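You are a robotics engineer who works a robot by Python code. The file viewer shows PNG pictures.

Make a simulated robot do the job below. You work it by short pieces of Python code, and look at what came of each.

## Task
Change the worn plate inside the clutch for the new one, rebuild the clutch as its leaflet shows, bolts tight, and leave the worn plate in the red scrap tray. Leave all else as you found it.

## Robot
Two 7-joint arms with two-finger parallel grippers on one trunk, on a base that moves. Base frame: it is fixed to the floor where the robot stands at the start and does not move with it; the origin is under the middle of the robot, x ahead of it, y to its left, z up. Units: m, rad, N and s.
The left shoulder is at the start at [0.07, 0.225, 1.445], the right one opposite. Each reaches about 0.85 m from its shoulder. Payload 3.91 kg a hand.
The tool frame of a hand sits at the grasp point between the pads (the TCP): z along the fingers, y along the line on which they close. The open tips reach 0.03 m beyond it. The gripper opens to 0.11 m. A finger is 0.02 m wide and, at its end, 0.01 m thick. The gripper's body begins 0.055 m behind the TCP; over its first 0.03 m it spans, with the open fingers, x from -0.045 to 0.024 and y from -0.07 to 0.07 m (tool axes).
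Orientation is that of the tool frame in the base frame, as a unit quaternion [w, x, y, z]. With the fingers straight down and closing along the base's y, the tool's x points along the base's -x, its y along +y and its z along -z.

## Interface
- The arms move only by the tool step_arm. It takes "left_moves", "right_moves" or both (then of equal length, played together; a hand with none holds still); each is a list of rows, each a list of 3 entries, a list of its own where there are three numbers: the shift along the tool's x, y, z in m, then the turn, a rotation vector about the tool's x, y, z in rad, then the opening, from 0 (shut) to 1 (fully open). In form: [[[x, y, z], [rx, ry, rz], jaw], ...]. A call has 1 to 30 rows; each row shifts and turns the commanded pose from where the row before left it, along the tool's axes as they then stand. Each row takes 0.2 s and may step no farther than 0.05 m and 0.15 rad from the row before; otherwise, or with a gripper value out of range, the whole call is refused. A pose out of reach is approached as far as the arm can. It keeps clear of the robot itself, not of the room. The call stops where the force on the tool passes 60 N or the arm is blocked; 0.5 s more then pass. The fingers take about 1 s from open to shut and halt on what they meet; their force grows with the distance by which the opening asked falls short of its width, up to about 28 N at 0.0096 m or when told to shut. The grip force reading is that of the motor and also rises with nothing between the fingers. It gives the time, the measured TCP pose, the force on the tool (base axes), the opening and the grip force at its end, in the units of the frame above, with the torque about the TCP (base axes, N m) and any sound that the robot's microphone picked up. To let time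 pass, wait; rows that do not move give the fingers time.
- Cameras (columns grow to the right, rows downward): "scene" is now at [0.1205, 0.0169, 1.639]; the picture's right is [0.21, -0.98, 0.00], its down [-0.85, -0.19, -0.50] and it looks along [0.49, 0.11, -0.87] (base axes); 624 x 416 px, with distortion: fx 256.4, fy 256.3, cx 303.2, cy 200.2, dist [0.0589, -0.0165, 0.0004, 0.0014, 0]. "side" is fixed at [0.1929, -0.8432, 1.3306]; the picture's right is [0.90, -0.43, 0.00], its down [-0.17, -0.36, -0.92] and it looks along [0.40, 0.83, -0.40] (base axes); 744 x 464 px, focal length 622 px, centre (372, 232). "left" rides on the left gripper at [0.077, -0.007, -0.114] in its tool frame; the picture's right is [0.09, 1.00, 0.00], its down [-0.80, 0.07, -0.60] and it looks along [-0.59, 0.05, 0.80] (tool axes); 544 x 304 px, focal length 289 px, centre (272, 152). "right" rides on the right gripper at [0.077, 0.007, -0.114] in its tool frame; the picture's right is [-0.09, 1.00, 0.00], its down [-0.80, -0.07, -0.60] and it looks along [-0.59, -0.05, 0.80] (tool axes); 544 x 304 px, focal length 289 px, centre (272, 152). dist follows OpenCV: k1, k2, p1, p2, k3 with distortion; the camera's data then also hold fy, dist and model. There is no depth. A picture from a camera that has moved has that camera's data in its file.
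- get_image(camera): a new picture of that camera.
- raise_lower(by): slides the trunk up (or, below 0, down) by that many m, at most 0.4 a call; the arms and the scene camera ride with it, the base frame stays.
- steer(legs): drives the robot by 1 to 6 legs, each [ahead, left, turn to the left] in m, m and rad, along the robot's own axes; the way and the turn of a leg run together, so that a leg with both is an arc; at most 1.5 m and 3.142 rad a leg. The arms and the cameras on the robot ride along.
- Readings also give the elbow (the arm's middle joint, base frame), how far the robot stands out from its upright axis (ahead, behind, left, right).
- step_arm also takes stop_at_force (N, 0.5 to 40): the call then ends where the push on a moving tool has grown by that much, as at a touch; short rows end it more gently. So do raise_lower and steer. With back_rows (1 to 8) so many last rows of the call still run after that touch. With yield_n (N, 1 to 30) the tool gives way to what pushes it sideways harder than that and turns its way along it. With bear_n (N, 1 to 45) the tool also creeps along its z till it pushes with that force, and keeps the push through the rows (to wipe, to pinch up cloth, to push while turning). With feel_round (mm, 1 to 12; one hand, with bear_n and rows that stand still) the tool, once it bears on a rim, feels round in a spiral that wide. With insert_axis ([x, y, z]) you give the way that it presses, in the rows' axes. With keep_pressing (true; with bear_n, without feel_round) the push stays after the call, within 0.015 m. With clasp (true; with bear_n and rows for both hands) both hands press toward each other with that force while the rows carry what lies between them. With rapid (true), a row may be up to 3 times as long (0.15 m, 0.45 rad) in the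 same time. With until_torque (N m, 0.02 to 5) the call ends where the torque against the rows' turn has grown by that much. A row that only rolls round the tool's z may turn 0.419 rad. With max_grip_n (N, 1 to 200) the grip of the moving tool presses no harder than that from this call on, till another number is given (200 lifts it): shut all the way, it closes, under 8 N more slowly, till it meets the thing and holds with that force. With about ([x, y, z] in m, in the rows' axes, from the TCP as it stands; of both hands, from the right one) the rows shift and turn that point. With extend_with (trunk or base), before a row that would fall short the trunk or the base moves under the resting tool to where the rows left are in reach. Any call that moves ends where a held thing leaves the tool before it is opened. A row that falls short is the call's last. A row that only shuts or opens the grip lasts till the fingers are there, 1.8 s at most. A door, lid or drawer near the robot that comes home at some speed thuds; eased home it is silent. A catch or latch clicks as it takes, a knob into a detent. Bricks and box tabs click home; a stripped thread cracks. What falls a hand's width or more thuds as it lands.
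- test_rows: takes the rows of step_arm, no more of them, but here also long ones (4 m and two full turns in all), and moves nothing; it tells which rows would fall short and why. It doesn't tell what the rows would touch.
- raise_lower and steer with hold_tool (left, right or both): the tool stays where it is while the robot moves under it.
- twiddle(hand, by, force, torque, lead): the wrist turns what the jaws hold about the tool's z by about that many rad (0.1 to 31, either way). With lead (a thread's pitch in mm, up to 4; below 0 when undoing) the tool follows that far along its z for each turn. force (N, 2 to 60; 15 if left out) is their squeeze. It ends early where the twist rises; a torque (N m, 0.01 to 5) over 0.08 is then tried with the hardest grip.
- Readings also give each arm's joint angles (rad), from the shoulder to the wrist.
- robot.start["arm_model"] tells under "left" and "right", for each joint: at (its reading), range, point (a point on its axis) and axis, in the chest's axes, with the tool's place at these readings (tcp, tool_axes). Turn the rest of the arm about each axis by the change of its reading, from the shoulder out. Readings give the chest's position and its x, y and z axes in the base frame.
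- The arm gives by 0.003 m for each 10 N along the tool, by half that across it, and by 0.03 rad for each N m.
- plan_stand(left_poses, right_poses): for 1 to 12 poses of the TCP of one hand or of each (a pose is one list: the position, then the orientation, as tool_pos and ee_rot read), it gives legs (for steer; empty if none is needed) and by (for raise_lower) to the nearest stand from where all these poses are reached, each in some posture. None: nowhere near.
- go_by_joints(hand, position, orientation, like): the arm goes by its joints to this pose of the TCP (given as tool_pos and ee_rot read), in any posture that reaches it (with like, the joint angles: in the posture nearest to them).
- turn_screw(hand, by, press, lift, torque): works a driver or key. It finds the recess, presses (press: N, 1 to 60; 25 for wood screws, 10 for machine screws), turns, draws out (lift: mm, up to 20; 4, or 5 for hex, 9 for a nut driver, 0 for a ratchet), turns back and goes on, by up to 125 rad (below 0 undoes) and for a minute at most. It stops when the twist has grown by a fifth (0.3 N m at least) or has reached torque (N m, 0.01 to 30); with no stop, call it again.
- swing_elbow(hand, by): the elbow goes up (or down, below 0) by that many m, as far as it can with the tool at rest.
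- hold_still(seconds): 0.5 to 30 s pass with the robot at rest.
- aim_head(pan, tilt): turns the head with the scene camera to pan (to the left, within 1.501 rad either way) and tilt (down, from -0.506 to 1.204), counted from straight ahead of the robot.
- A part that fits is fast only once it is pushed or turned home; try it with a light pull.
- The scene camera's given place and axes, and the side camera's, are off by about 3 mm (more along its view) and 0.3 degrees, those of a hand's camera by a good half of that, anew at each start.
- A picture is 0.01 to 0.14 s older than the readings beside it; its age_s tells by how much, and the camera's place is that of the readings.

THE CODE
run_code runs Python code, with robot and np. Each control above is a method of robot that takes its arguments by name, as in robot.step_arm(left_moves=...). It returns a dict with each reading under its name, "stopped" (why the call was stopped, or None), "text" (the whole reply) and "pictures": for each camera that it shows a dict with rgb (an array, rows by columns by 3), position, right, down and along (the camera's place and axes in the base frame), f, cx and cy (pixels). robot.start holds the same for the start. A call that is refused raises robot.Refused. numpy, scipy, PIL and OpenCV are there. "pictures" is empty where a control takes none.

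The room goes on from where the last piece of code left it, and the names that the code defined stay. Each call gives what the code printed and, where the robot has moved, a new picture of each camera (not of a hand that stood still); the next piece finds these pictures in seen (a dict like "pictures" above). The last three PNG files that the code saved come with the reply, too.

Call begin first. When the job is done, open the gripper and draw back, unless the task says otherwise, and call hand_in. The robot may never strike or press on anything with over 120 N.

Request:
begin()

```text
The code runs in /workdir/runs/start0.
time: 0.0
left_tool_pos: [0.4863, 0.3845, 1.143]
left_ee_rot: [-0.001, 0.0, 1.0, -0.001]
left_force: [0.0, 0.3, 0.1]
left_ft_torque: [0.01, 0.0, -0.01]
left_gripper_width: 0.11
left_finger_force: 0.0
left_joint angles: [-0.873, 2.306, 0.38, 1.684, -0.897, 0.375, 2.276]
left_elbow: [0.2397, 0.4408, 1.5645]
right_tool_pos: [0.3693, -0.0639, 1.0862]
right_ee_rot: [-0.001, 0.0, 1.0, -0.001]
right_force: [-0.1, 0.2, 0.2]
right_ft_torque: [0.01, 0.02, -0.01]
right_gripper_width: 0.1098
right_finger_force: 0.0
right_joint angles: [-0.11, -0.098, -0.368, 2.061, -0.309, -2.011, 0.641]
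right_elbow: [0.0544, -0.1885, 1.1479]
trunk travel left (down, up): [-0.94, 0.0]
robot x, y, heading: [-0.0015, -0.0013, 0.0]
stands out: [0.539, 0.265, 0.523, 0.283]
chest position: [0.005, 0.002, 1.4442]
chest axes: [[1.0, 0.0, -0.0033], [0.0, 1.0, -0.0016], [0.0033, 0.0016, 1.0]]
head pan, tilt: [0.216, 1.047]
at 0 s; pictures: scene, right, left, side
```

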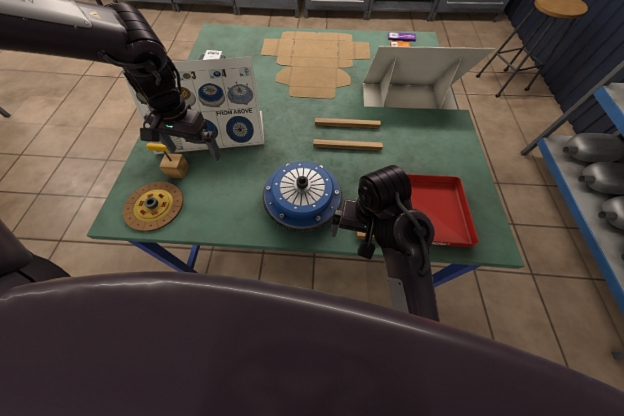

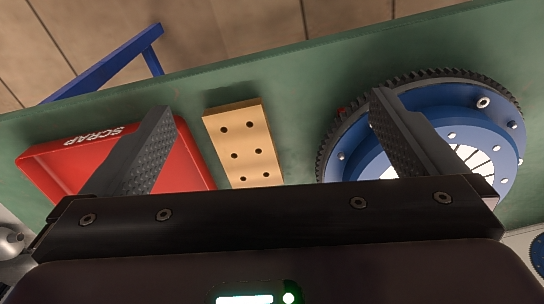

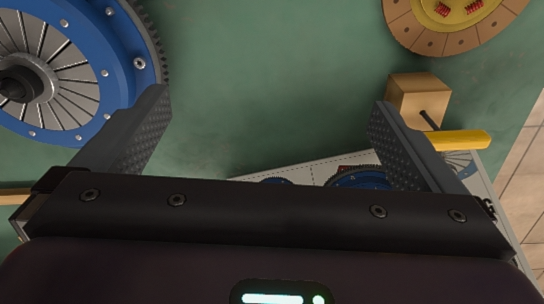

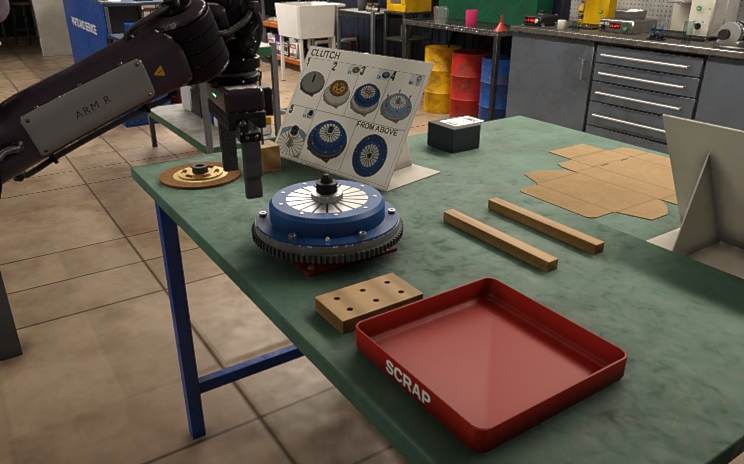

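```python
import cv2, os
from PIL import Image
print(os.getcwd())
print(robot.start.keys())
P=robot.start['pictures']
for k,v in P.items():
    print(k,{a:(b if a!='rgb' else b.shape) for a,b in v.items()})
def crop(pic,box,s,name):
    im=pic['rgb'] if isinstance(pic,dict) else pic
    x0,y0,x1,y1=box
    o=cv2.resize(np.ascontiguousarray(im[y0:y1,x0:x1]),None,fx=s,fy=s,interpolation=cv2.INTER_CUBIC)
    Image.fromarray(o).save(name)
crop(P['side'],(260,30,460,200),5,'a.png')
crop(P['side'],(230,160,450,340),5,'b.png')
crop(P['scene'],(110,40,400,260),4,'c.png')
print(robot.start['arm_model'])
print([m for m in dir(robot) if not m.startswith('_')])
```

```text
/workdir/runs/start0
dict_keys(['stopped', 'text', 'time', 'left_tool_pos', 'left_ee_rot', 'left_force', 'left_ft_torque', 'left_gripper_width', 'left_finger_force', 'left_joint angles', 'left_elbow', 'right_tool_pos', 'right_ee_rot', 'right_force', 'right_ft_torque', 'right_gripper_width', 'right_finger_force', 'right_joint angles', 'right_elbow', 'trunk travel left (down, up)', 'robot x, y, heading', 'stands out', 'chest position', 'chest axes', 'head pan, tilt', 'pictures', 'arm_model'])
scene {'position': array([0.1205, 0.0169, 1.639 ]), 'right': array([ 2.146e-01, -9.767e-01,  9.000e-04]), 'down': array([-0.8472, -0.1866, -0.4974]), 'along': array([ 0.486 ,  0.106 , -0.8675]), 'f': 256.4, 'cx': 303.2, 'cy': 200.2, 'fy': 256.3, 'dist': array([ 0.0589, -0.0165,  0.0004,  0.0014,  0.    ]), 'model': 'radial', 'age_s': 0.083, 'rgb': (416, 624, 3)}
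right {'position': array([ 0.2917, -0.0573,  1.2002]), 'right': array([ 8.800e-02,  9.961e-01, -4.000e-04]), 'down': array([ 0.8011, -0.0706,  0.5943]), 'along': array([ 0.592 , -0.0526, -0.8042]), 'f': 288.6, 'cx': 272.0, 'cy': 152.0, 'age_s': 0.105, 'rgb': (304, 544, 3)}
left {'position': array([0.409 , 0.3776, 1.2576]), 'right': array([-0.0864,  0.9962, -0.0019]), 'down': array([0.8014, 0.0706, 0.5939]), 'along': array([ 0.5919,  0.0498, -0.8045]), 'f': 288.6, 'cx': 272.0, 'cy': 152.0, 'age_s': 0.093, 'rgb': (304, 544, 3)}
side {'position': array([ 0.1929, -0.8432,  1.3306]), 'right': array([ 0.9017, -0.4323,  0.    ]), 'down': array([-0.1736, -0.362 , -0.9159]), 'along': array([ 0.3959,  0.8259, -0.4015]), 'f': 622.4, 'cx': 372.0, 'cy': 232.0, 'age_s': 0.083, 'rgb': (464, 744, 3)}
{'left': {'at': [-0.87284, 2.30645, 0.38118, 1.68494, -0.89623, 0.37455, 2.27643], 'range': [[-1.15192, 2.96706], [-0.40143, 2.56563], [-2.56563, 2.56563], [0.03491, 2.51327], [-1.46608, 1.46608], [-2.00713, 2.00713], [-3.00197, 3.00197]], 'point': [[0.0653, 0.1527, 0.0007], [0.0653, 0.2227, 0.0008], [0.1114, 0.2894, 0.0398], [0.2353, 0.4399, 0.1203], [0.4599, 0.3596, -0.0369], [0.4781, 0.3807, -0.1066], [0.4784, 0.3808, -0.1616]], 'axis': [[0.0, -1.0, -0.0016], [0.6451, 0.0012, -0.7641], [-0.5128, -0.7407, -0.4341], [-0.2859, 0.6241, -0.7272], [-0.6016, -0.7076, -0.3707], [-0.7611, 0.6486, -0.0029], [-0.0056, -0.0021, 1.0]], 'slides': [False, False, False, False, False, False, False], 'tcp': [0.4792, 0.381, -0.2966], 'tool_axes': [[-1.0, 0.0002, -0.0056], [0.0002, 1.0, 0.0021], [0.0056, 0.0021, -1.0]]}, 'right': {'at': [-0.10926, -0.09721, -0.36896, 2.06176, -0.3091, -2.01027, 0.64036], 'range': [[-1.15192, 2.96706], [-0.40143, 2.56563], [-2.56563, 2.56563], [0.03491, 2.51327], [-1.46608,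 1.46608], [-2.00713, 2.00713], [-3.00197, 3.00197]], 'point': [[0.0653, -0.1573, 0.0002], [0.0653, -0.2273, 0.0], [0.0558, -0.2184, -0.089], [0.0524, -0.1905, -0.2981], [0.3075, -0.1084, -0.1991], [0.3617, -0.068, -0.1668], [0.362, -0.0678, -0.2218]], 'axis': [[0.0, -1.0, -0.0016], [-0.9944, -0.0002, 0.1057], [-0.1052, 0.0986, -0.9895], [0.349, -0.9281, -0.1296], [0.3462, 0.2563, -0.9025], [0.5974, -0.8019, 0.0015], [0.0056, 0.0023, -1.0]], 'slides': [False, False, False, False, False, False, False], 'tcp': [0.3628, -0.0675, -0.3568], 'tool_axes': [[-1.0, 0.0, -0.0056], [0.0, 1.0, 0.0023], [0.0056, 0.0023, -1.0]]}}
['Refused', 'start']
at 0 s; pictures: a.png, b.png, c.png
```

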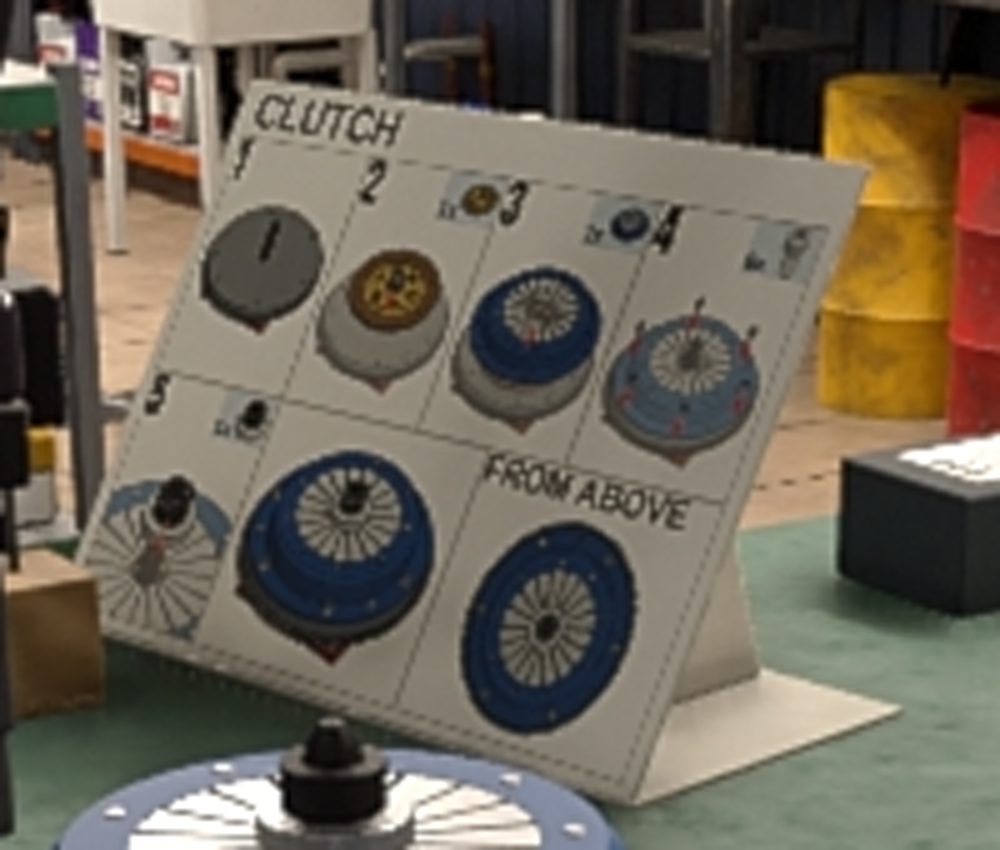

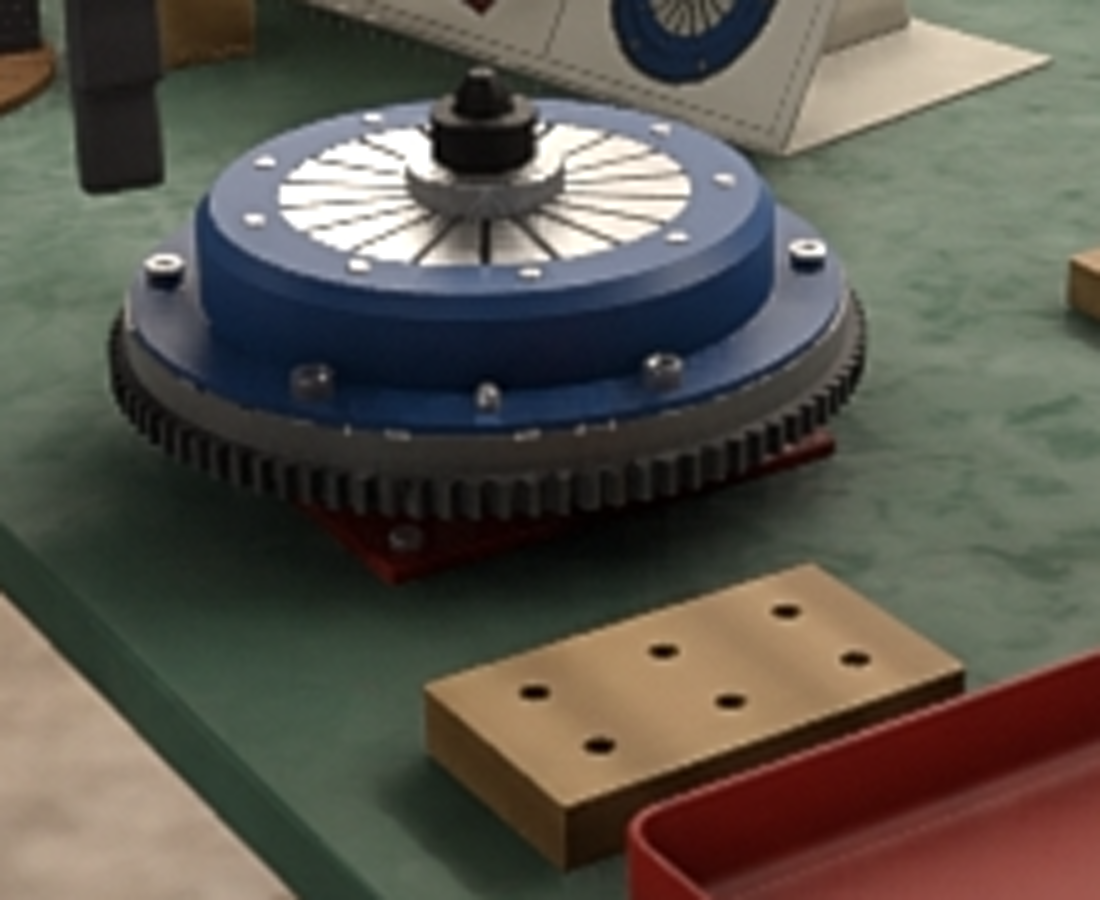

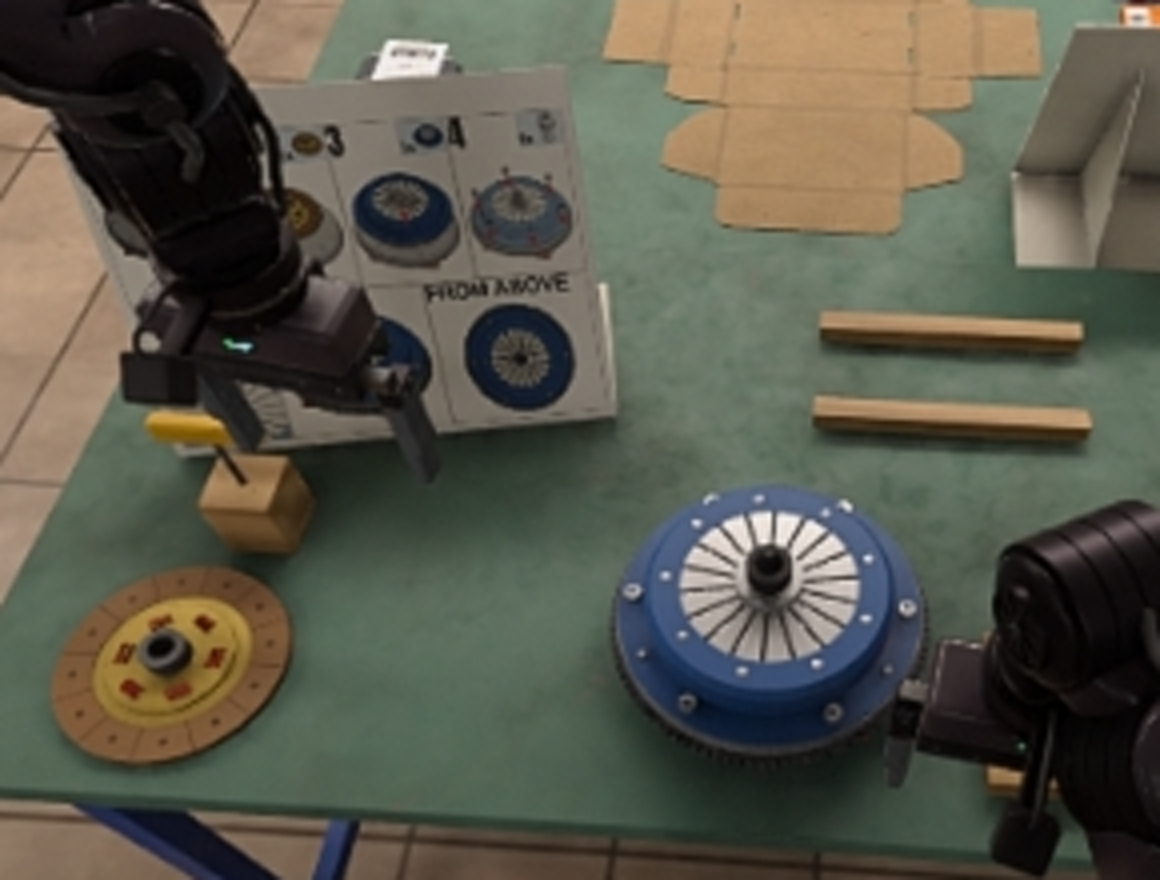

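```python
from scipy.spatial.transform import Rotation as Rot
from scipy.optimize import least_squares
import time
np.set_printoptions(precision=4,suppress=True,linewidth=160)
def Kmat(p): return np.array([[p['f'],0,p['cx']],[0,p.get('fy',p['f']),p['cy']],[0,0,1.]])
def Rc(p):
    M=np.array([p['right'],p['down'],p['along']],float).T
    u,s,vt=np.linalg.svd(M); return u@vt
def ray(p,u,v):
    d=p.get('dist',None)
    xy=cv2.undistortPoints(np.array([[[u,v]]],float),Kmat(p),None if d is None else np.array(d,float))[0,0]
    r=Rc(p)@np.array([xy[0],xy[1],1.]); return np.array(p['position'],float),r/np.linalg.norm(r)
def onz(p,u,v,z):
    o,r=ray(p,u,v); return o+r*(z-o[2])/r[2]
def proj(p,X):
    X=np.atleast_2d(np.array(X,float)); Xc=(X-np.array(p['position']))@Rc(p)
    d=p.get('dist',None)
    uv,_=cv2.projectPoints(Xc,np.zeros(3),np.zeros(3),Kmat(p),np.zeros(5) if d is None else np.array(d,float))
    uv=uv[:,0]; return uv[0] if len(uv)==1 else uv
def tri(obs):
    A=np.zeros((3,3));b=np.zeros(3);rs=[]
    for p,u,v in obs:
        o,r=ray(p,u,v);M=np.eye(3)-np.outer(r,r);A+=M;b+=M@o;rs.append((o,M))
    X=np.linalg.solve(A,b); return X,np.array([np.linalg.norm(M@(X-o)) for o,M in rs])
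def q2R(q): return Rot.from_quat([q[1],q[2],q[3],q[0]]).as_matrix()
def R2q(R):
    x,y,z,w=Rot.from_matrix(R).as_quat(); return [float(w),float(x),float(y),float(z)]
S0=P
sc,sd=P['scene'],P['side']
def sB(x,y): return (230+(x+.5)/5-.5,160+(y+.5)/5-.5)
def sA(x,y): return (260+(x+.5)/5-.5,30+(y+.5)/5-.5)
def sC(x,y): return (110+(x+.5)/4-.5,40+(y+.5)/4-.5)
print('tip',tri([(sd,*sB(481,72)),(sc,*sC(769,553))]))
print('bolt',tri([(sd,*sB(312,374)),(sc,*sC(834,711))]))
print('bolt',tri([(sd,*sB(663,362)),(sc,*sC(908,607))]))
print('bolt',tri([(sd,*sB(163,263)),(sc,*sC(687,702))]))
print('bolt',tri([(sd,*sB(808,246)),(sc,*sC(845,505))]))
print('leaflet BR',tri([(sd,*sA(635,803)),(sc,*sC(617,415))]))
print('leaflet TR',tri([(sd,*sA(868,168)),(sc,*sC(563,68))]))
print('table corner',tri([(sd,132,167),(sc,87,235)]))
print('new plate hub',tri([(sd,200,165),(sc,*sC(162,648))]))
print('tray corner',tri([(sd,626,355),(sc,459,177)]))
print('bar',tri([(sd,556,260),(sc,*sC(1090,412))]))
```

```text
tip (array([0.5631, 0.1172, 0.9892]), array([0.0018, 0.0018]))
bolt (array([0.474 , 0.0461, 0.9209]), array([0.0012, 0.0012]))
bolt (array([0.5803, 0.0043, 0.9214]), array([0.0013, 0.0013]))
bolt (array([0.4573, 0.1596, 0.9213]), array([0.0017, 0.0017]))
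bolt (array([0.6702, 0.0739, 0.9226]), array([0.0004, 0.0004]))
leaflet BR (array([0.7855, 0.3233, 0.8568]), array([0.0031, 0.0031]))
leaflet TR (array([0.9258, 0.3759, 1.1166]), array([0.0031, 0.0031]))
table corner (array([0.2919, 0.7586, 0.8543]), array([0.0042, 0.0042]))
new plate hub (array([0.4331, 0.6072, 0.8831]), array([0.0038, 0.0038]))
tray corner (array([ 0.7501, -0.4022,  0.8863]), array([0.0005, 0.0005]))
bar (array([ 0.8721, -0.1357,  0.8711]), array([0.0002, 0.0002]))
at 0 s; pictures: none, as the robot has not moved
```

```python
last=dict(robot.start)
JAW={'left':1.0,'right':1.0}
def upd(r):
    for k,v in r.items():
        if k not in('pictures',): last[k]=v
    return r
def pose(h): return np.array(last[h+'_tool_pos'],float),q2R(last[h+'_ee_rot'])
def Rdown(yaw=0):  # fingers down; yaw=0: closing along y, camera on the robot's side
    return Rot.from_euler('z',yaw).as_matrix()@np.diag([-1.,1,-1])
def rows_to(p0,R0,p1,R1,jaw,step=0.045,astep=0.14,nmin=1):
    rv=Rot.from_matrix(R0.T@R1).as_rotvec(); d=np.array(p1)-p0
    n=max(nmin,int(np.ceil(np.linalg.norm(d)/step-1e-9)),int(np.ceil(np.linalg.norm(rv)/astep-1e-9)))
    rows=[];R=R0.copy();dR=Rot.from_rotvec(rv/n).as_matrix()
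    for i in range(n):
        rows.append([[float(x) for x in R.T@(d/n)],[float(x) for x in rv/n],float(jaw)]);R=R@dR
    return rows
def brief(h,r=None):
    r=r or last
    p,R=pose(h)
    print(h,'t',last.get('time'),'p',p,'z-axis',R[:,2],'yaw %.1f'%np.degrees(np.arctan2(-R[1,0],-R[0,0])),'F',last[h+'_force'],'T',last[h+'_ft_torque'],'w',last[h+'_gripper_width'],'ff',last[h+'_finger_force'],'stop:',r.get('stopped'))
def extra(r):
    keys=('time','left_','right_','trunk travel','robot x','stands out','chest','head pan')
    for l in r['text'].split('\n'):
        if l.strip() and not l.startswith(keys): print('   >>',l)
def step(h,rows,quiet=False,**kw):
    r=upd(robot.step_arm(**{h+'_moves':rows},**kw)); JAW[h]=rows[-1][2]
    if not quiet: brief(h,r); extra(r)
    return r
def goto(h,p=None,R=None,jaw=None,st=0.045,ast=0.14,nmin=1,quiet=False,tail=0,**kw):
    p0,R0=pose(h)
    p=p0 if p is None else np.array(p,float); R=R0 if R is None else R
    jaw=JAW[h] if jaw is None else jaw
    rows=rows_to(p0,R0,p,R,jaw,st,ast,nmin)+[[[0,0,0],[0,0,0],jaw]]*tail
    while rows:
        r=step(h,rows[:30],quiet=quiet or len(rows)>30,**kw); rows=rows[30:]
        if r['stopped']:
            if quiet or rows: brief(h,r); extra(r)
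            break
    return r
def test(h,wps):
    p0,R0=pose(h);rows=[]
    for p,R in wps:
        rows+=rows_to(p0,R0,p,R,JAW[h],0.1,0.3); p0,R0=np.array(p,float),R
    r=robot.test_rows(**{h+'_moves':rows[:30]}); print(r['text']); return r
def grip(h,jaw,**kw): return step(h,[[[0,0,0],[0,0,0],float(jaw)]],**kw)
def pic(c):
    r=robot.get_image(camera=c); return r['pictures'][c]
print(onz(sc,*sC(180,455),0.857))
BR=np.array([0.7855,0.3233,0.857]);TR=np.array([0.9258,0.3759,1.1166]);BL=onz(sc,*sC(180,455),0.857)
ex=(BR-BL);ey=TR-BR;nn=np.cross(ex,ey);nn/=np.linalg.norm(nn);print(np.linalg.norm(ex),np.linalg.norm(ey),nn, BL+ex/2+ey/2)
CAM={'left':np.array([0.077,-0.007,-0.114]),'right':np.array([0.077,0.007,-0.114])}
def Rtilt(yaw,pitch): # pitch>0: fingers point forward
    return Rot.from_euler('z',yaw).as_matrix()@Rot.from_euler('y',-pitch).as_matrix()@np.diag([-1.,1,-1])
Rl=Rtilt(np.radians(21),np.radians(35));print(Rl)
C=BL+ex/2+ey/2
cp=C+nn*0.36
pl=cp-Rl@CAM['left'];print(pl)
test('left',[(pl,Rl)])
```

```text
[0.6387 0.7163 0.857 ]
0.4195699835657082 0.29973823579917197 [-0.8113 -0.3031  0.4999] [0.7822 0.5461 0.9868]
[[-0.7647 -0.3584  0.5355]
 [-0.2936  0.9336  0.2056]
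 [-0.5736  0.     -0.8192]]
[0.6076 0.4896 1.1175]
every row is in reach
at 0 s; pictures: scene, side
```

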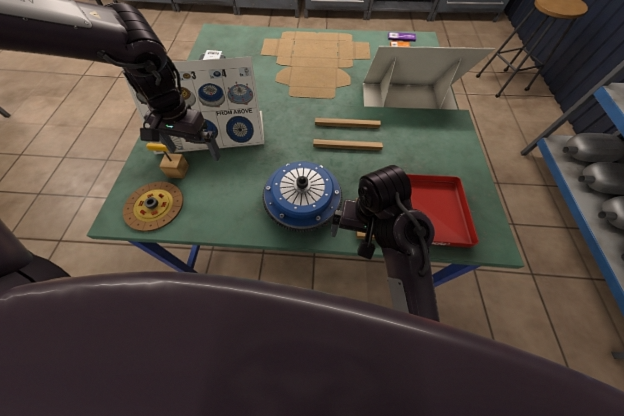

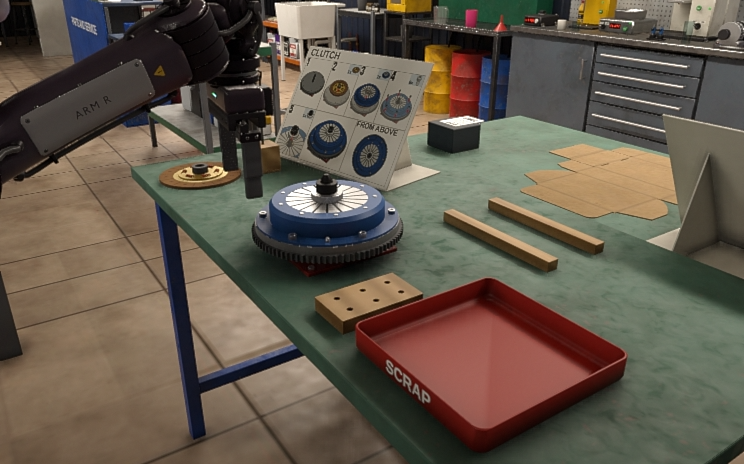

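```python
r=goto('left',pl+np.array([0,0,0.03]),Rl)
p=pic('left')
def show(p,name,s=2,flip=True,box=None):
    im=p['rgb']
    if box: im=im[box[1]:box[3],box[0]:box[2]]
    o=cv2.resize(np.ascontiguousarray(im),None,fx=s,fy=s,interpolation=cv2.INTER_CUBIC)
    if flip:o=o[::-1,::-1]
    Image.fromarray(np.ascontiguousarray(o)).save(name)
show(p,'a.png',3,box=(60,0,490,200))
```

```text
left t 1.8 p [0.6086 0.4902 1.1476] z-axis [ 0.5381  0.2047 -0.8176] yaw 21.1 F [1.3, -1.0, 0.2] T [0.03, 0.02, 0.01] w 0.11 ff 0.0 stop: None
   >> left joints allow a turn about the tool's z of: [5.76, -0.698]
at 2 s; pictures: scene, left, side, a.png
```

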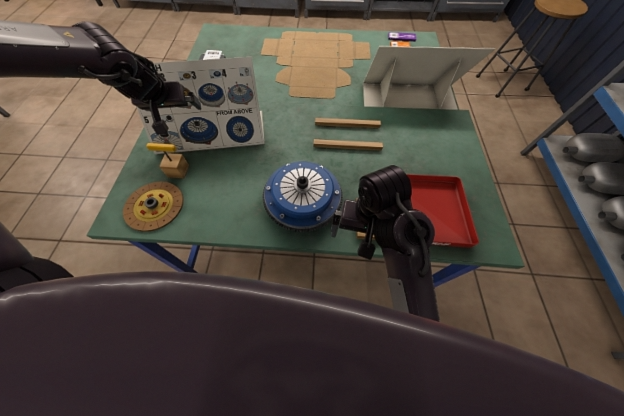

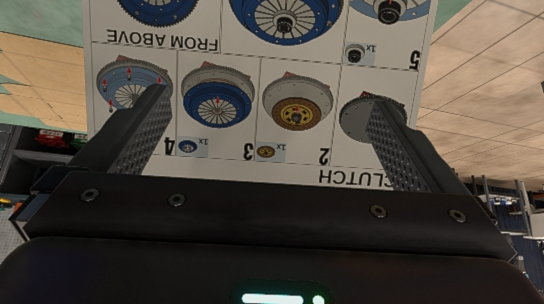

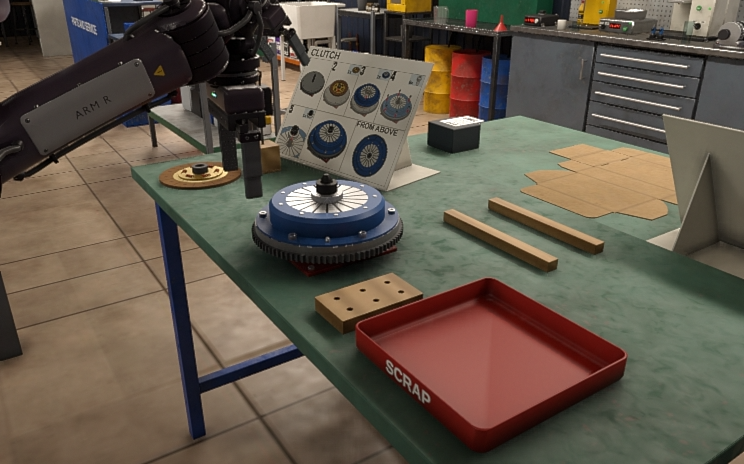

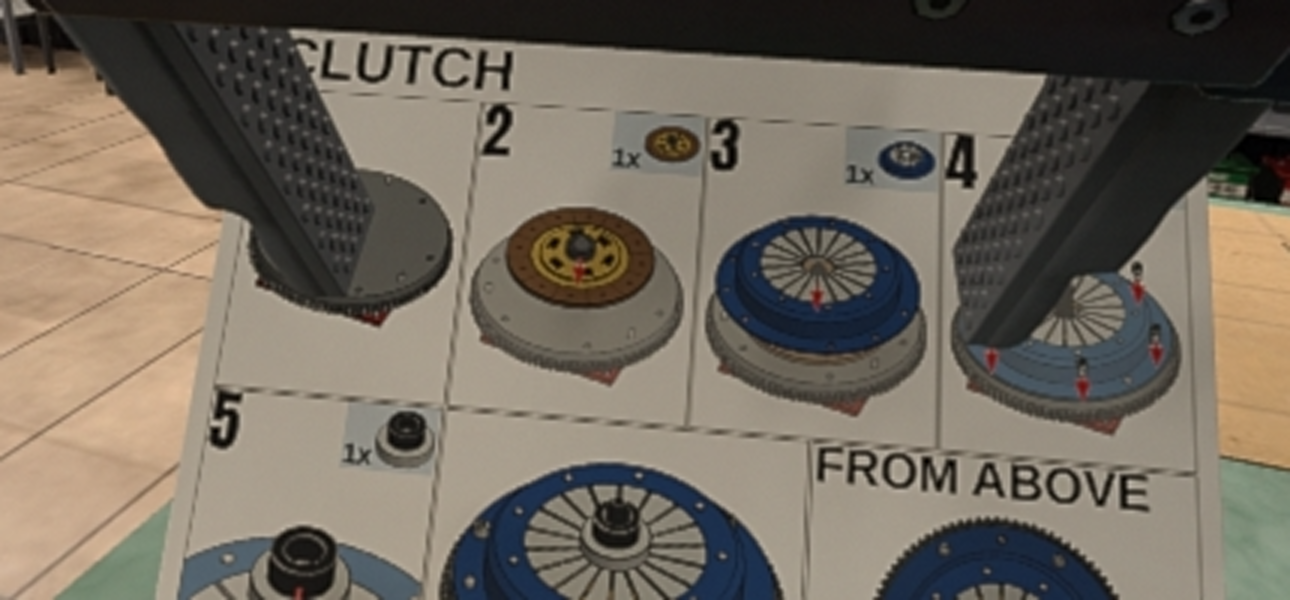

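```python
exu=ex/np.linalg.norm(ex);eyu=np.cross(nn,exu)
def rect(p,u0,u1,v0,v1,res=0.0002):
    us=np.arange(u0,u1,res);vs=np.arange(v1,v0,-res)
    U,V=np.meshgrid(us,vs);X=BL+U[...,None]*exu+V[...,None]*eyu
    uv=proj(p,X.reshape(-1,3)).reshape(U.shape+(2,)).astype(np.float32)
    return cv2.remap(p['rgb'],uv[...,0],uv[...,1],cv2.INTER_CUBIC)
LS={}
for nm,u in(('a',0.115),('b',0.305)):
    c=BL+u*exu+0.205*eyu+nn*0.25
    goto('left',c-Rl@CAM['left'],Rl)
    LS[nm]=pic('left')
    Image.fromarray(rect(LS[nm],u-0.125,u+0.125,0.13,0.30)).save(nm+'.png')
```

```text
left t 4.0 p [0.6482 0.5571 1.1299] z-axis [ 0.5377  0.2065 -0.8174] yaw 21.0 F [0.6, 0.2, 0.1] T [0.0, -0.02, -0.02] w 0.11 ff 0.1 stop: None
   >> left hand out of reach, approached as far as the arm can: row 3 (row 3: joint 1 at its end (1 is at the shoulder); short by 0.038 m and 0.0 rad)
   >> left joints allow a turn about the tool's z of: [5.76, -0.349]
left t 4.6 p [0.6544 0.55   1.1315] z-axis [ 0.5377  0.2065 -0.8174] yaw 21.0 F [-1.1, 0.4, 0.1] T [-0.01, 0.01, -0.02] w 0.11 ff 0.1 stop: None
   >> left hand out of reach, approached as far as the arm can: row 1 (row 1: joint 1, 2 at its end (1 is at the shoulder); short by 0.03 m and 0.0 rad)
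   >> left joints allow a turn about the tool's z of: [5.76, -0.175]
at 5 s; pictures: scene, left, side, a.png, b.png
```

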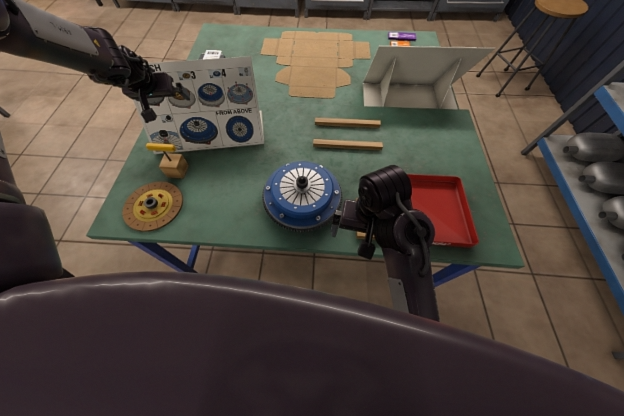

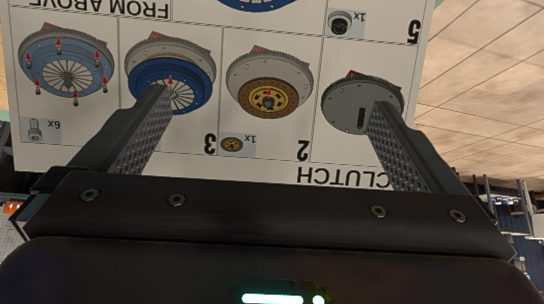

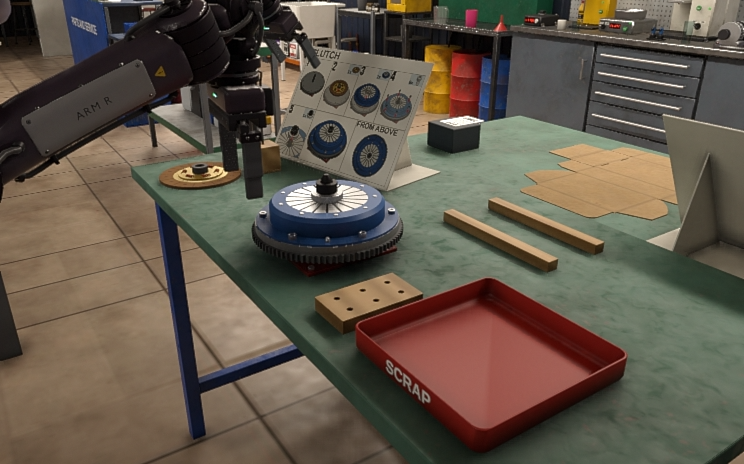

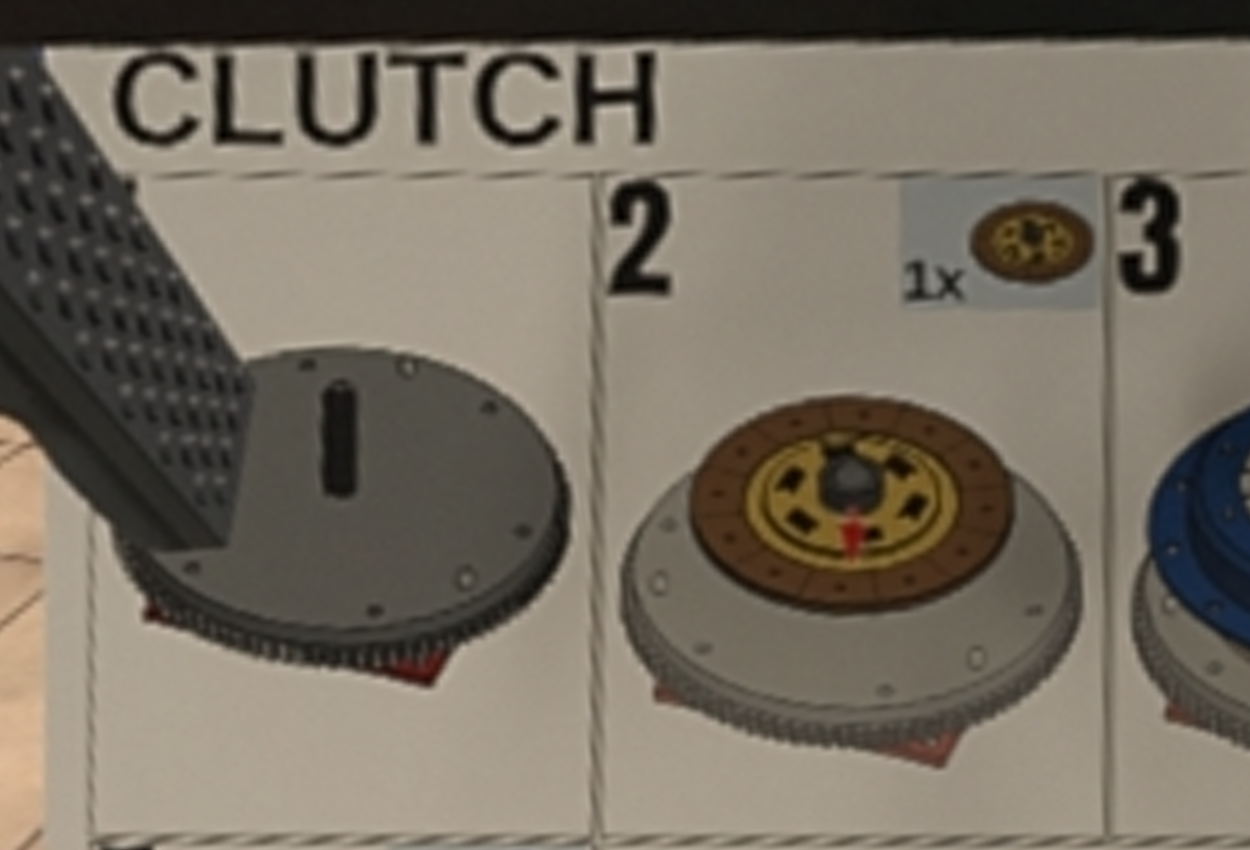

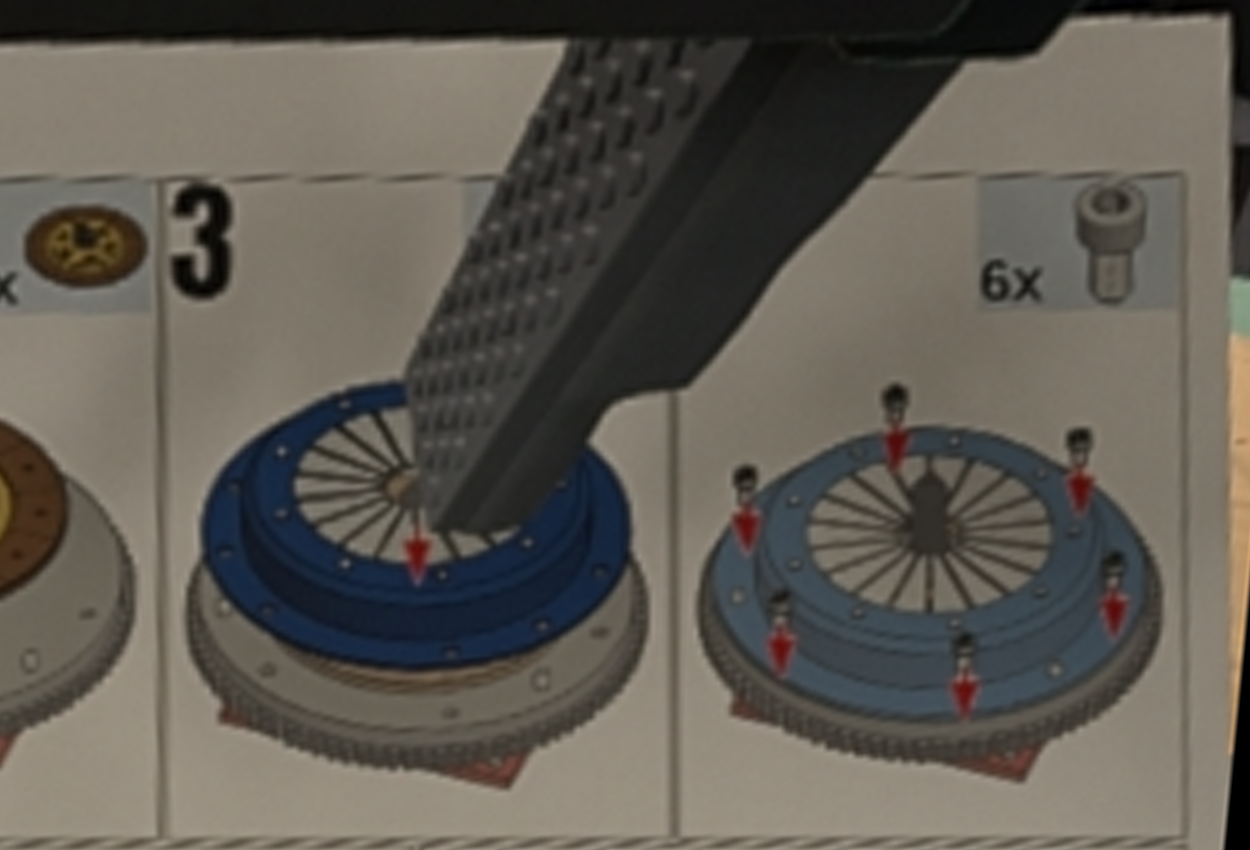

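```python
AM=robot.start['arm_model']
def fk(h,q,full=False):
    m=AM[h];R=np.eye(3);t=np.zeros(3);pts=[];axs=[]
    for i in range(7):
        a=np.array(m['axis'][i]);a=a/np.linalg.norm(a);pt=np.array(m['point'][i])
        pts.append(R@pt+t);axs.append(R@a)
        Ri=Rot.from_rotvec(a*(q[i]-m['at'][i])).as_matrix()
        t=R@(pt-Ri@pt)+t;R=R@Ri
    p=R@np.array(m['tcp'])+t;Rt=R@np.array(m['tool_axes']).T
    Cp=np.array(last['chest position']);Ca=np.array(last['chest axes']).T
    if full: return Ca@p+Cp,Ca@Rt,np.array(pts)@Ca.T+Cp,np.array(axs)@Ca.T
    return Ca@p+Cp,Ca@Rt
for h in('left','right'):
    p,R=fk(h,last[h+'_joint angles']);print(h,last[h+'_joint angles'],p,pose(h)[0],Rot.from_matrix(R.T@pose(h)[1]).as_rotvec(),last[h+'_elbow'])
RNG=np.array(AM['left']['range'])
def ik(h,p,R,q0,iters=80,wm=0.02):
    q=np.array(q0,float);mid=RNG.mean(1);half=(RNG[:,1]-RNG[:,0])/2
    for it in range(iters):
        pp,RR,pts,axs=fk(h,q,True)
        e=np.r_[p-pp,0.3*Rot.from_matrix(R@RR.T).as_rotvec()]
        J=np.r_[np.cross(axs,pp-pts).T,0.3*axs.T]
        Ji=J.T@np.linalg.inv(J@J.T+1e-4*np.eye(6))
        dq=Ji@e
        s=(q-mid)/half
        dq+=(np.eye(7)-Ji@J)@(-wm*10*s**5/half) if it<iters-10 else 0
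        n=np.abs(dq).max()
        if n>0.3:dq*=0.3/n
        q=np.clip(q+dq,RNG[:,0]+0.01,RNG[:,1]-0.01)
    pp,RR,pts,axs=fk(h,q,True)
    return q,np.linalg.norm(p-pp)+0.3*np.linalg.norm(Rot.from_matrix(R@RR.T).as_rotvec()),pts[3]
def margin(q): return np.minimum(q-RNG[:,0],RNG[:,1]-q)
def iks(h,p,R,n=12,seed=0):
    rs=np.random.RandomState(seed);out=[]
    for i in range(n):
        q,e,el=ik(h,np.array(p,float),R,RNG[:,0]+(RNG[:,1]-RNG[:,0])*rs.uniform(.15,.85,7))
        if e<0.002 and not any(np.abs(q-o[0]).max()<0.3 for o in out): out.append((q,el))
    for q,el in out: print('  ',h,q.round(2),'elbow',el.round(2),'margin %.2f'%margin(q).min())
    return out
t0=time.time()
for h in('left','right'):
    print(h);iks(h,[0.563,0.117,1.0],Rdown(0))
print(time.time()-t0)
```

```text
left [-1.14, 2.532, -0.056, 1.15, -0.031, 0.176, 2.85] [0.6513 0.549  1.1335] [0.6544 0.55   1.1315] [ 0.0011  0.0026 -0.0003] [0.3022, 0.3968, 1.5257]
right [-0.11, -0.098, -0.37, 2.065, -0.309, -2.014, 0.641] [ 0.3669 -0.0651  1.0861] [ 0.3701 -0.0651  1.0852] [ 0.0026  0.003  -0.0002] [0.0581, -0.1884, 1.1489]
left
   left [ 0.51 -0.08 -0.04  1.11 -0.85 -1.64  0.93] elbow [0.23 0.2  1.19] margin 0.32
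   left [ 1.35  0.26 -1.85  0.99 -1.18  0.    2.33] elbow [0.36 0.28 1.37] margin 0.29
   left [ 0.42 -0.09 -0.18  1.23 -0.09 -1.66  0.29] elbow [0.21 0.2  1.18] margin 0.31
   left [ 0.43 -0.09 -0.26  1.22  0.3  -1.66 -0.02] elbow [0.21 0.19 1.18] margin 0.31
   left [ 0.54 -0.16 -0.34  1.04  1.05 -1.62 -0.68] elbow [0.24 0.17 1.2 ] margin 0.25
   left [ 0.45 -0.09 -0.1   1.19 -0.48 -1.65  0.61] elbow [0.22 0.2  1.18] margin 0.31
right
1.7970325946807861
at 5 s; pictures: none, as the robot has not moved
```

```python
ZT=0.855
for nm,uv,z in [('corner L',(87,235),ZT),('corner R',(523,264),ZT),('far R',(436,32),ZT),('far L',(203,25),ZT),('plate',(153,207),ZT+.008),('tray FR',(478,245),.886),('tray BR',(460,177),.886),('bar1 L',(313.5,141),.871),('bar1 R',(382,143),.871),('bar2 L',(315,120),.871),('bar2 R',(380,122),.871),('keyblock',sC(250,482),.91),('leg',(192,268),0.3)]:
    print(nm,onz(sc,*uv,z))
for nm,uv,z in [('tray near',(476,432),.886),('tray L',(358,322),.886),('tray far',(490,279),.886),('tray R',(626,355),.886),('blk',sB(425,688),.877),('blk',sB(568,808),.877),('blk',sB(963,668),.877),('blk',sB(810,564),.877),('leg foot',(197,437),0.0)]:
    print(nm,onz(sd,*uv,z))
im=cv2.resize(P['scene']['rgb'][120:300,60:560],None,fx=2.5,fy=2.5,interpolation=cv2.INTER_CUBIC);Image.fromarray(im).save('a.png')
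Image.fromarray(rect(LS['b'],0,0.42,0.08,0.30,0.0003)).save('b.png')
print(robot.plan_stand(left_poses=[[0.563,0.117+.1,0.95]+R2q(Rdown(0))],right_poses=[[0.563,0.117-.1,0.95]+R2q(Rdown(0))])['text'])
```

```text
corner L [0.2874 0.7571 0.855 ]
corner R [ 0.4863 -0.5756  0.855 ]
far R [ 1.7322 -0.3596  0.855 ]
far L [1.5345 0.8969 0.855 ]
plate [0.4202 0.6023 0.863 ]
tray FR [ 0.5037 -0.4374  0.886 ]
tray BR [ 0.7517 -0.4059  0.886 ]
bar1 L [0.824 0.129 0.871]
bar1 R [ 0.8699 -0.1354  0.871 ]
bar2 L [0.9389 0.1457 0.871 ]
bar2 R [ 0.9831 -0.119   0.871 ]
keyblock [0.589  0.5953 0.91  ]
leg [0.3524 0.6555 0.3   ]
tray near [ 0.5065 -0.436   0.886 ]
tray L [ 0.4848 -0.191   0.886 ]
tray far [ 0.716  -0.1663  0.886 ]
tray R [ 0.7498 -0.4021  0.886 ]
blk [ 0.4615 -0.0883  0.877 ]
blk [ 0.4733 -0.1671  0.877 ]
blk [ 0.6096 -0.1461  0.877 ]
blk [ 0.5994 -0.067   0.877 ]
leg foot [0.3541 0.7241 0.    ]
legs: [[0.15, 0.0, 0.0]]
by: 0.0
at 5 s; pictures: scene, side, a.png, b.png
```

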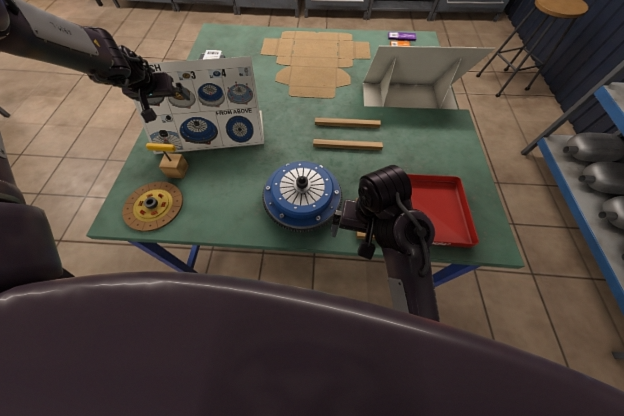

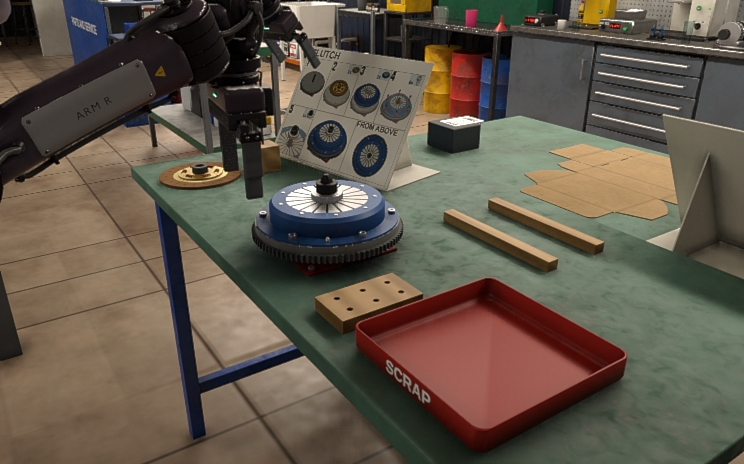

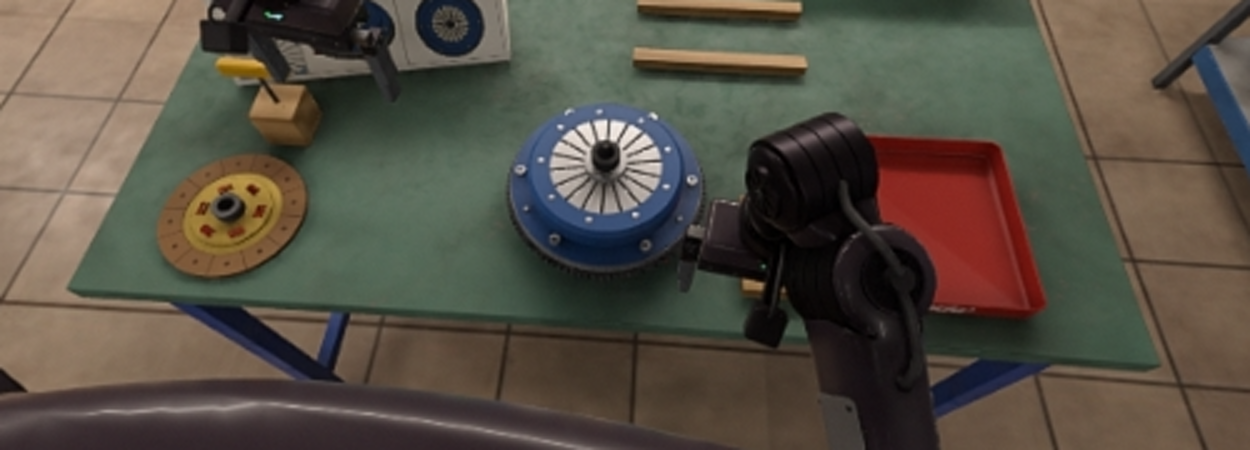

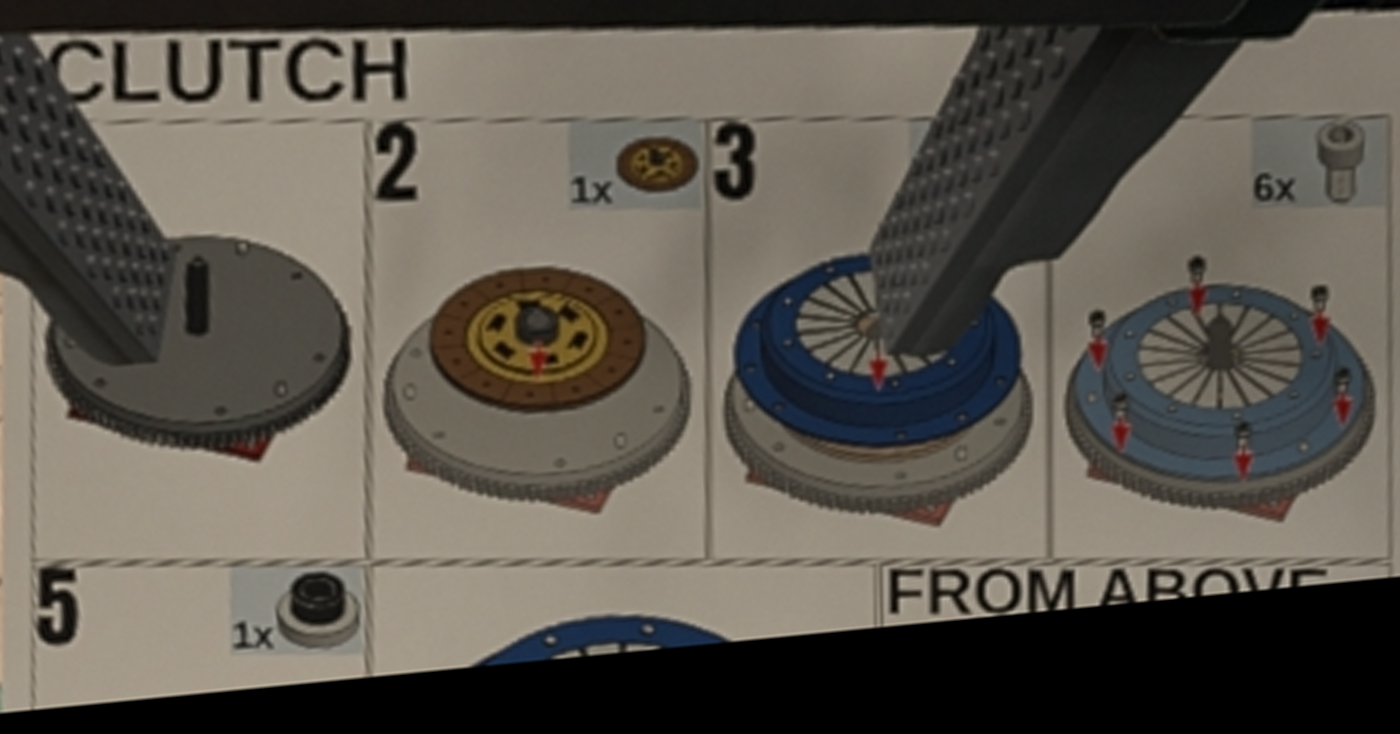

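```python
r=goto('left',[0.58,0.50,1.17],Rtilt(np.radians(15),np.radians(25)))
r=goto('left',[0.48,0.42,1.17],Rtilt(np.radians(10),np.radians(15)))
print(last['left_joint angles'])
o=iks('left',[0.48,0.42,1.15],Rtilt(np.radians(10),np.radians(15)),20)
```

```text
left t 5.8 p [0.5801 0.4996 1.1696] z-axis [ 0.4055  0.1084 -0.9076] yaw 14.9 F [0.5, -0.1, -0.2] T [0.02, 0.02, -0.02] w 0.11 ff 0.1 stop: None
   >> left joints allow a turn about the tool's z of: [5.76, -0.873]
left t 7.0 p [0.4783 0.4211 1.1721] z-axis [ 0.2532  0.0417 -0.9665] yaw 9.9 F [0.5, -0.1, 0.4] T [0.0, -0.01, 0.0] w 0.11 ff 0.1 stop: None
   >> left joints allow a turn about the tool's z of: [5.585, -0.698]
[-0.518, 2.297, -0.017, 1.908, -0.593, 0.182, 2.489]
   left [ 0.33 -0.06  0.65  1.88 -0.4  -1.9  -0.11] elbow [0.18 0.22 1.17] margin 0.11
   left [ 1.48  1.37 -1.6   1.78 -1.25 -0.18  2.13] elbow [0.15 0.52 1.44] margin 0.22
   left [ 1.15  1.36 -1.21  1.76 -1.31 -0.23  2.1 ] elbow [0.15 0.51 1.42] margin 0.15
   left [ 0.24  0.07  0.47  1.89  0.08 -1.89 -0.38] elbow [0.16 0.25 1.16] margin 0.12
   left [ 0.2   0.21  0.31  1.87  0.53 -1.91 -0.63] elbow [0.15 0.29 1.16] margin 0.10
   left [ 1.9  -0.28  2.08  1.81  1.03 -0.04 -2.9 ] elbow [0.35 0.16 1.53] margin 0.10
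at 7 s; pictures: scene, left, side
```

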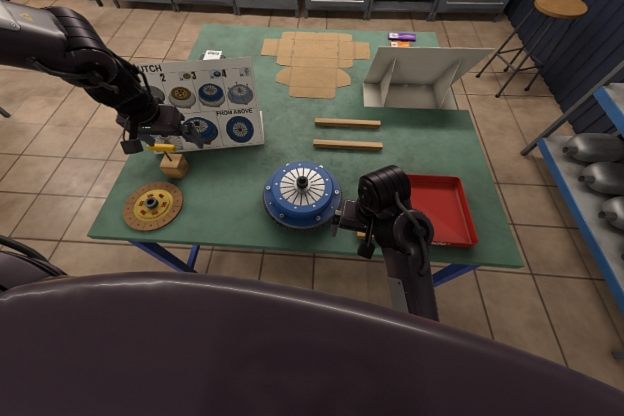

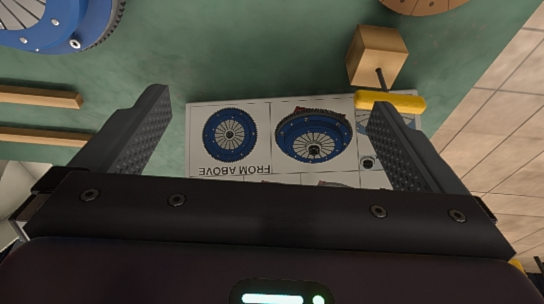

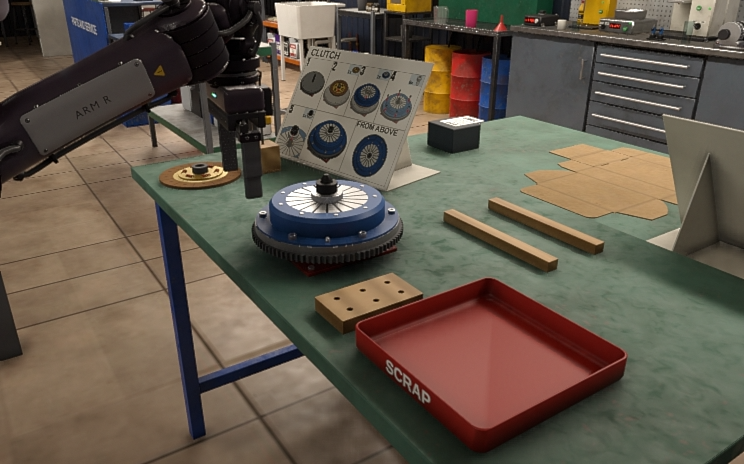

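```python
def gbj(h,p,R,like=None):
    kw={} if like is None else {'like':[float(x) for x in like]}
    r=upd(robot.go_by_joints(hand=h,position=[float(x) for x in p],orientation=R2q(R),**kw));brief(h,r);extra(r);print(last[h+'_joint angles'],last[h+'_elbow']);return r
try:
    gbj('left',[0.48,0.42,1.15],Rtilt(np.radians(10),np.radians(20)),[0.24,0.07,0.47,1.89,0.08,-1.8,-0.38])
except robot.Refused as e: print('refused',e)
```

```text
refused it found no way there; nothing moved
at 7 s; pictures: scene, side
```

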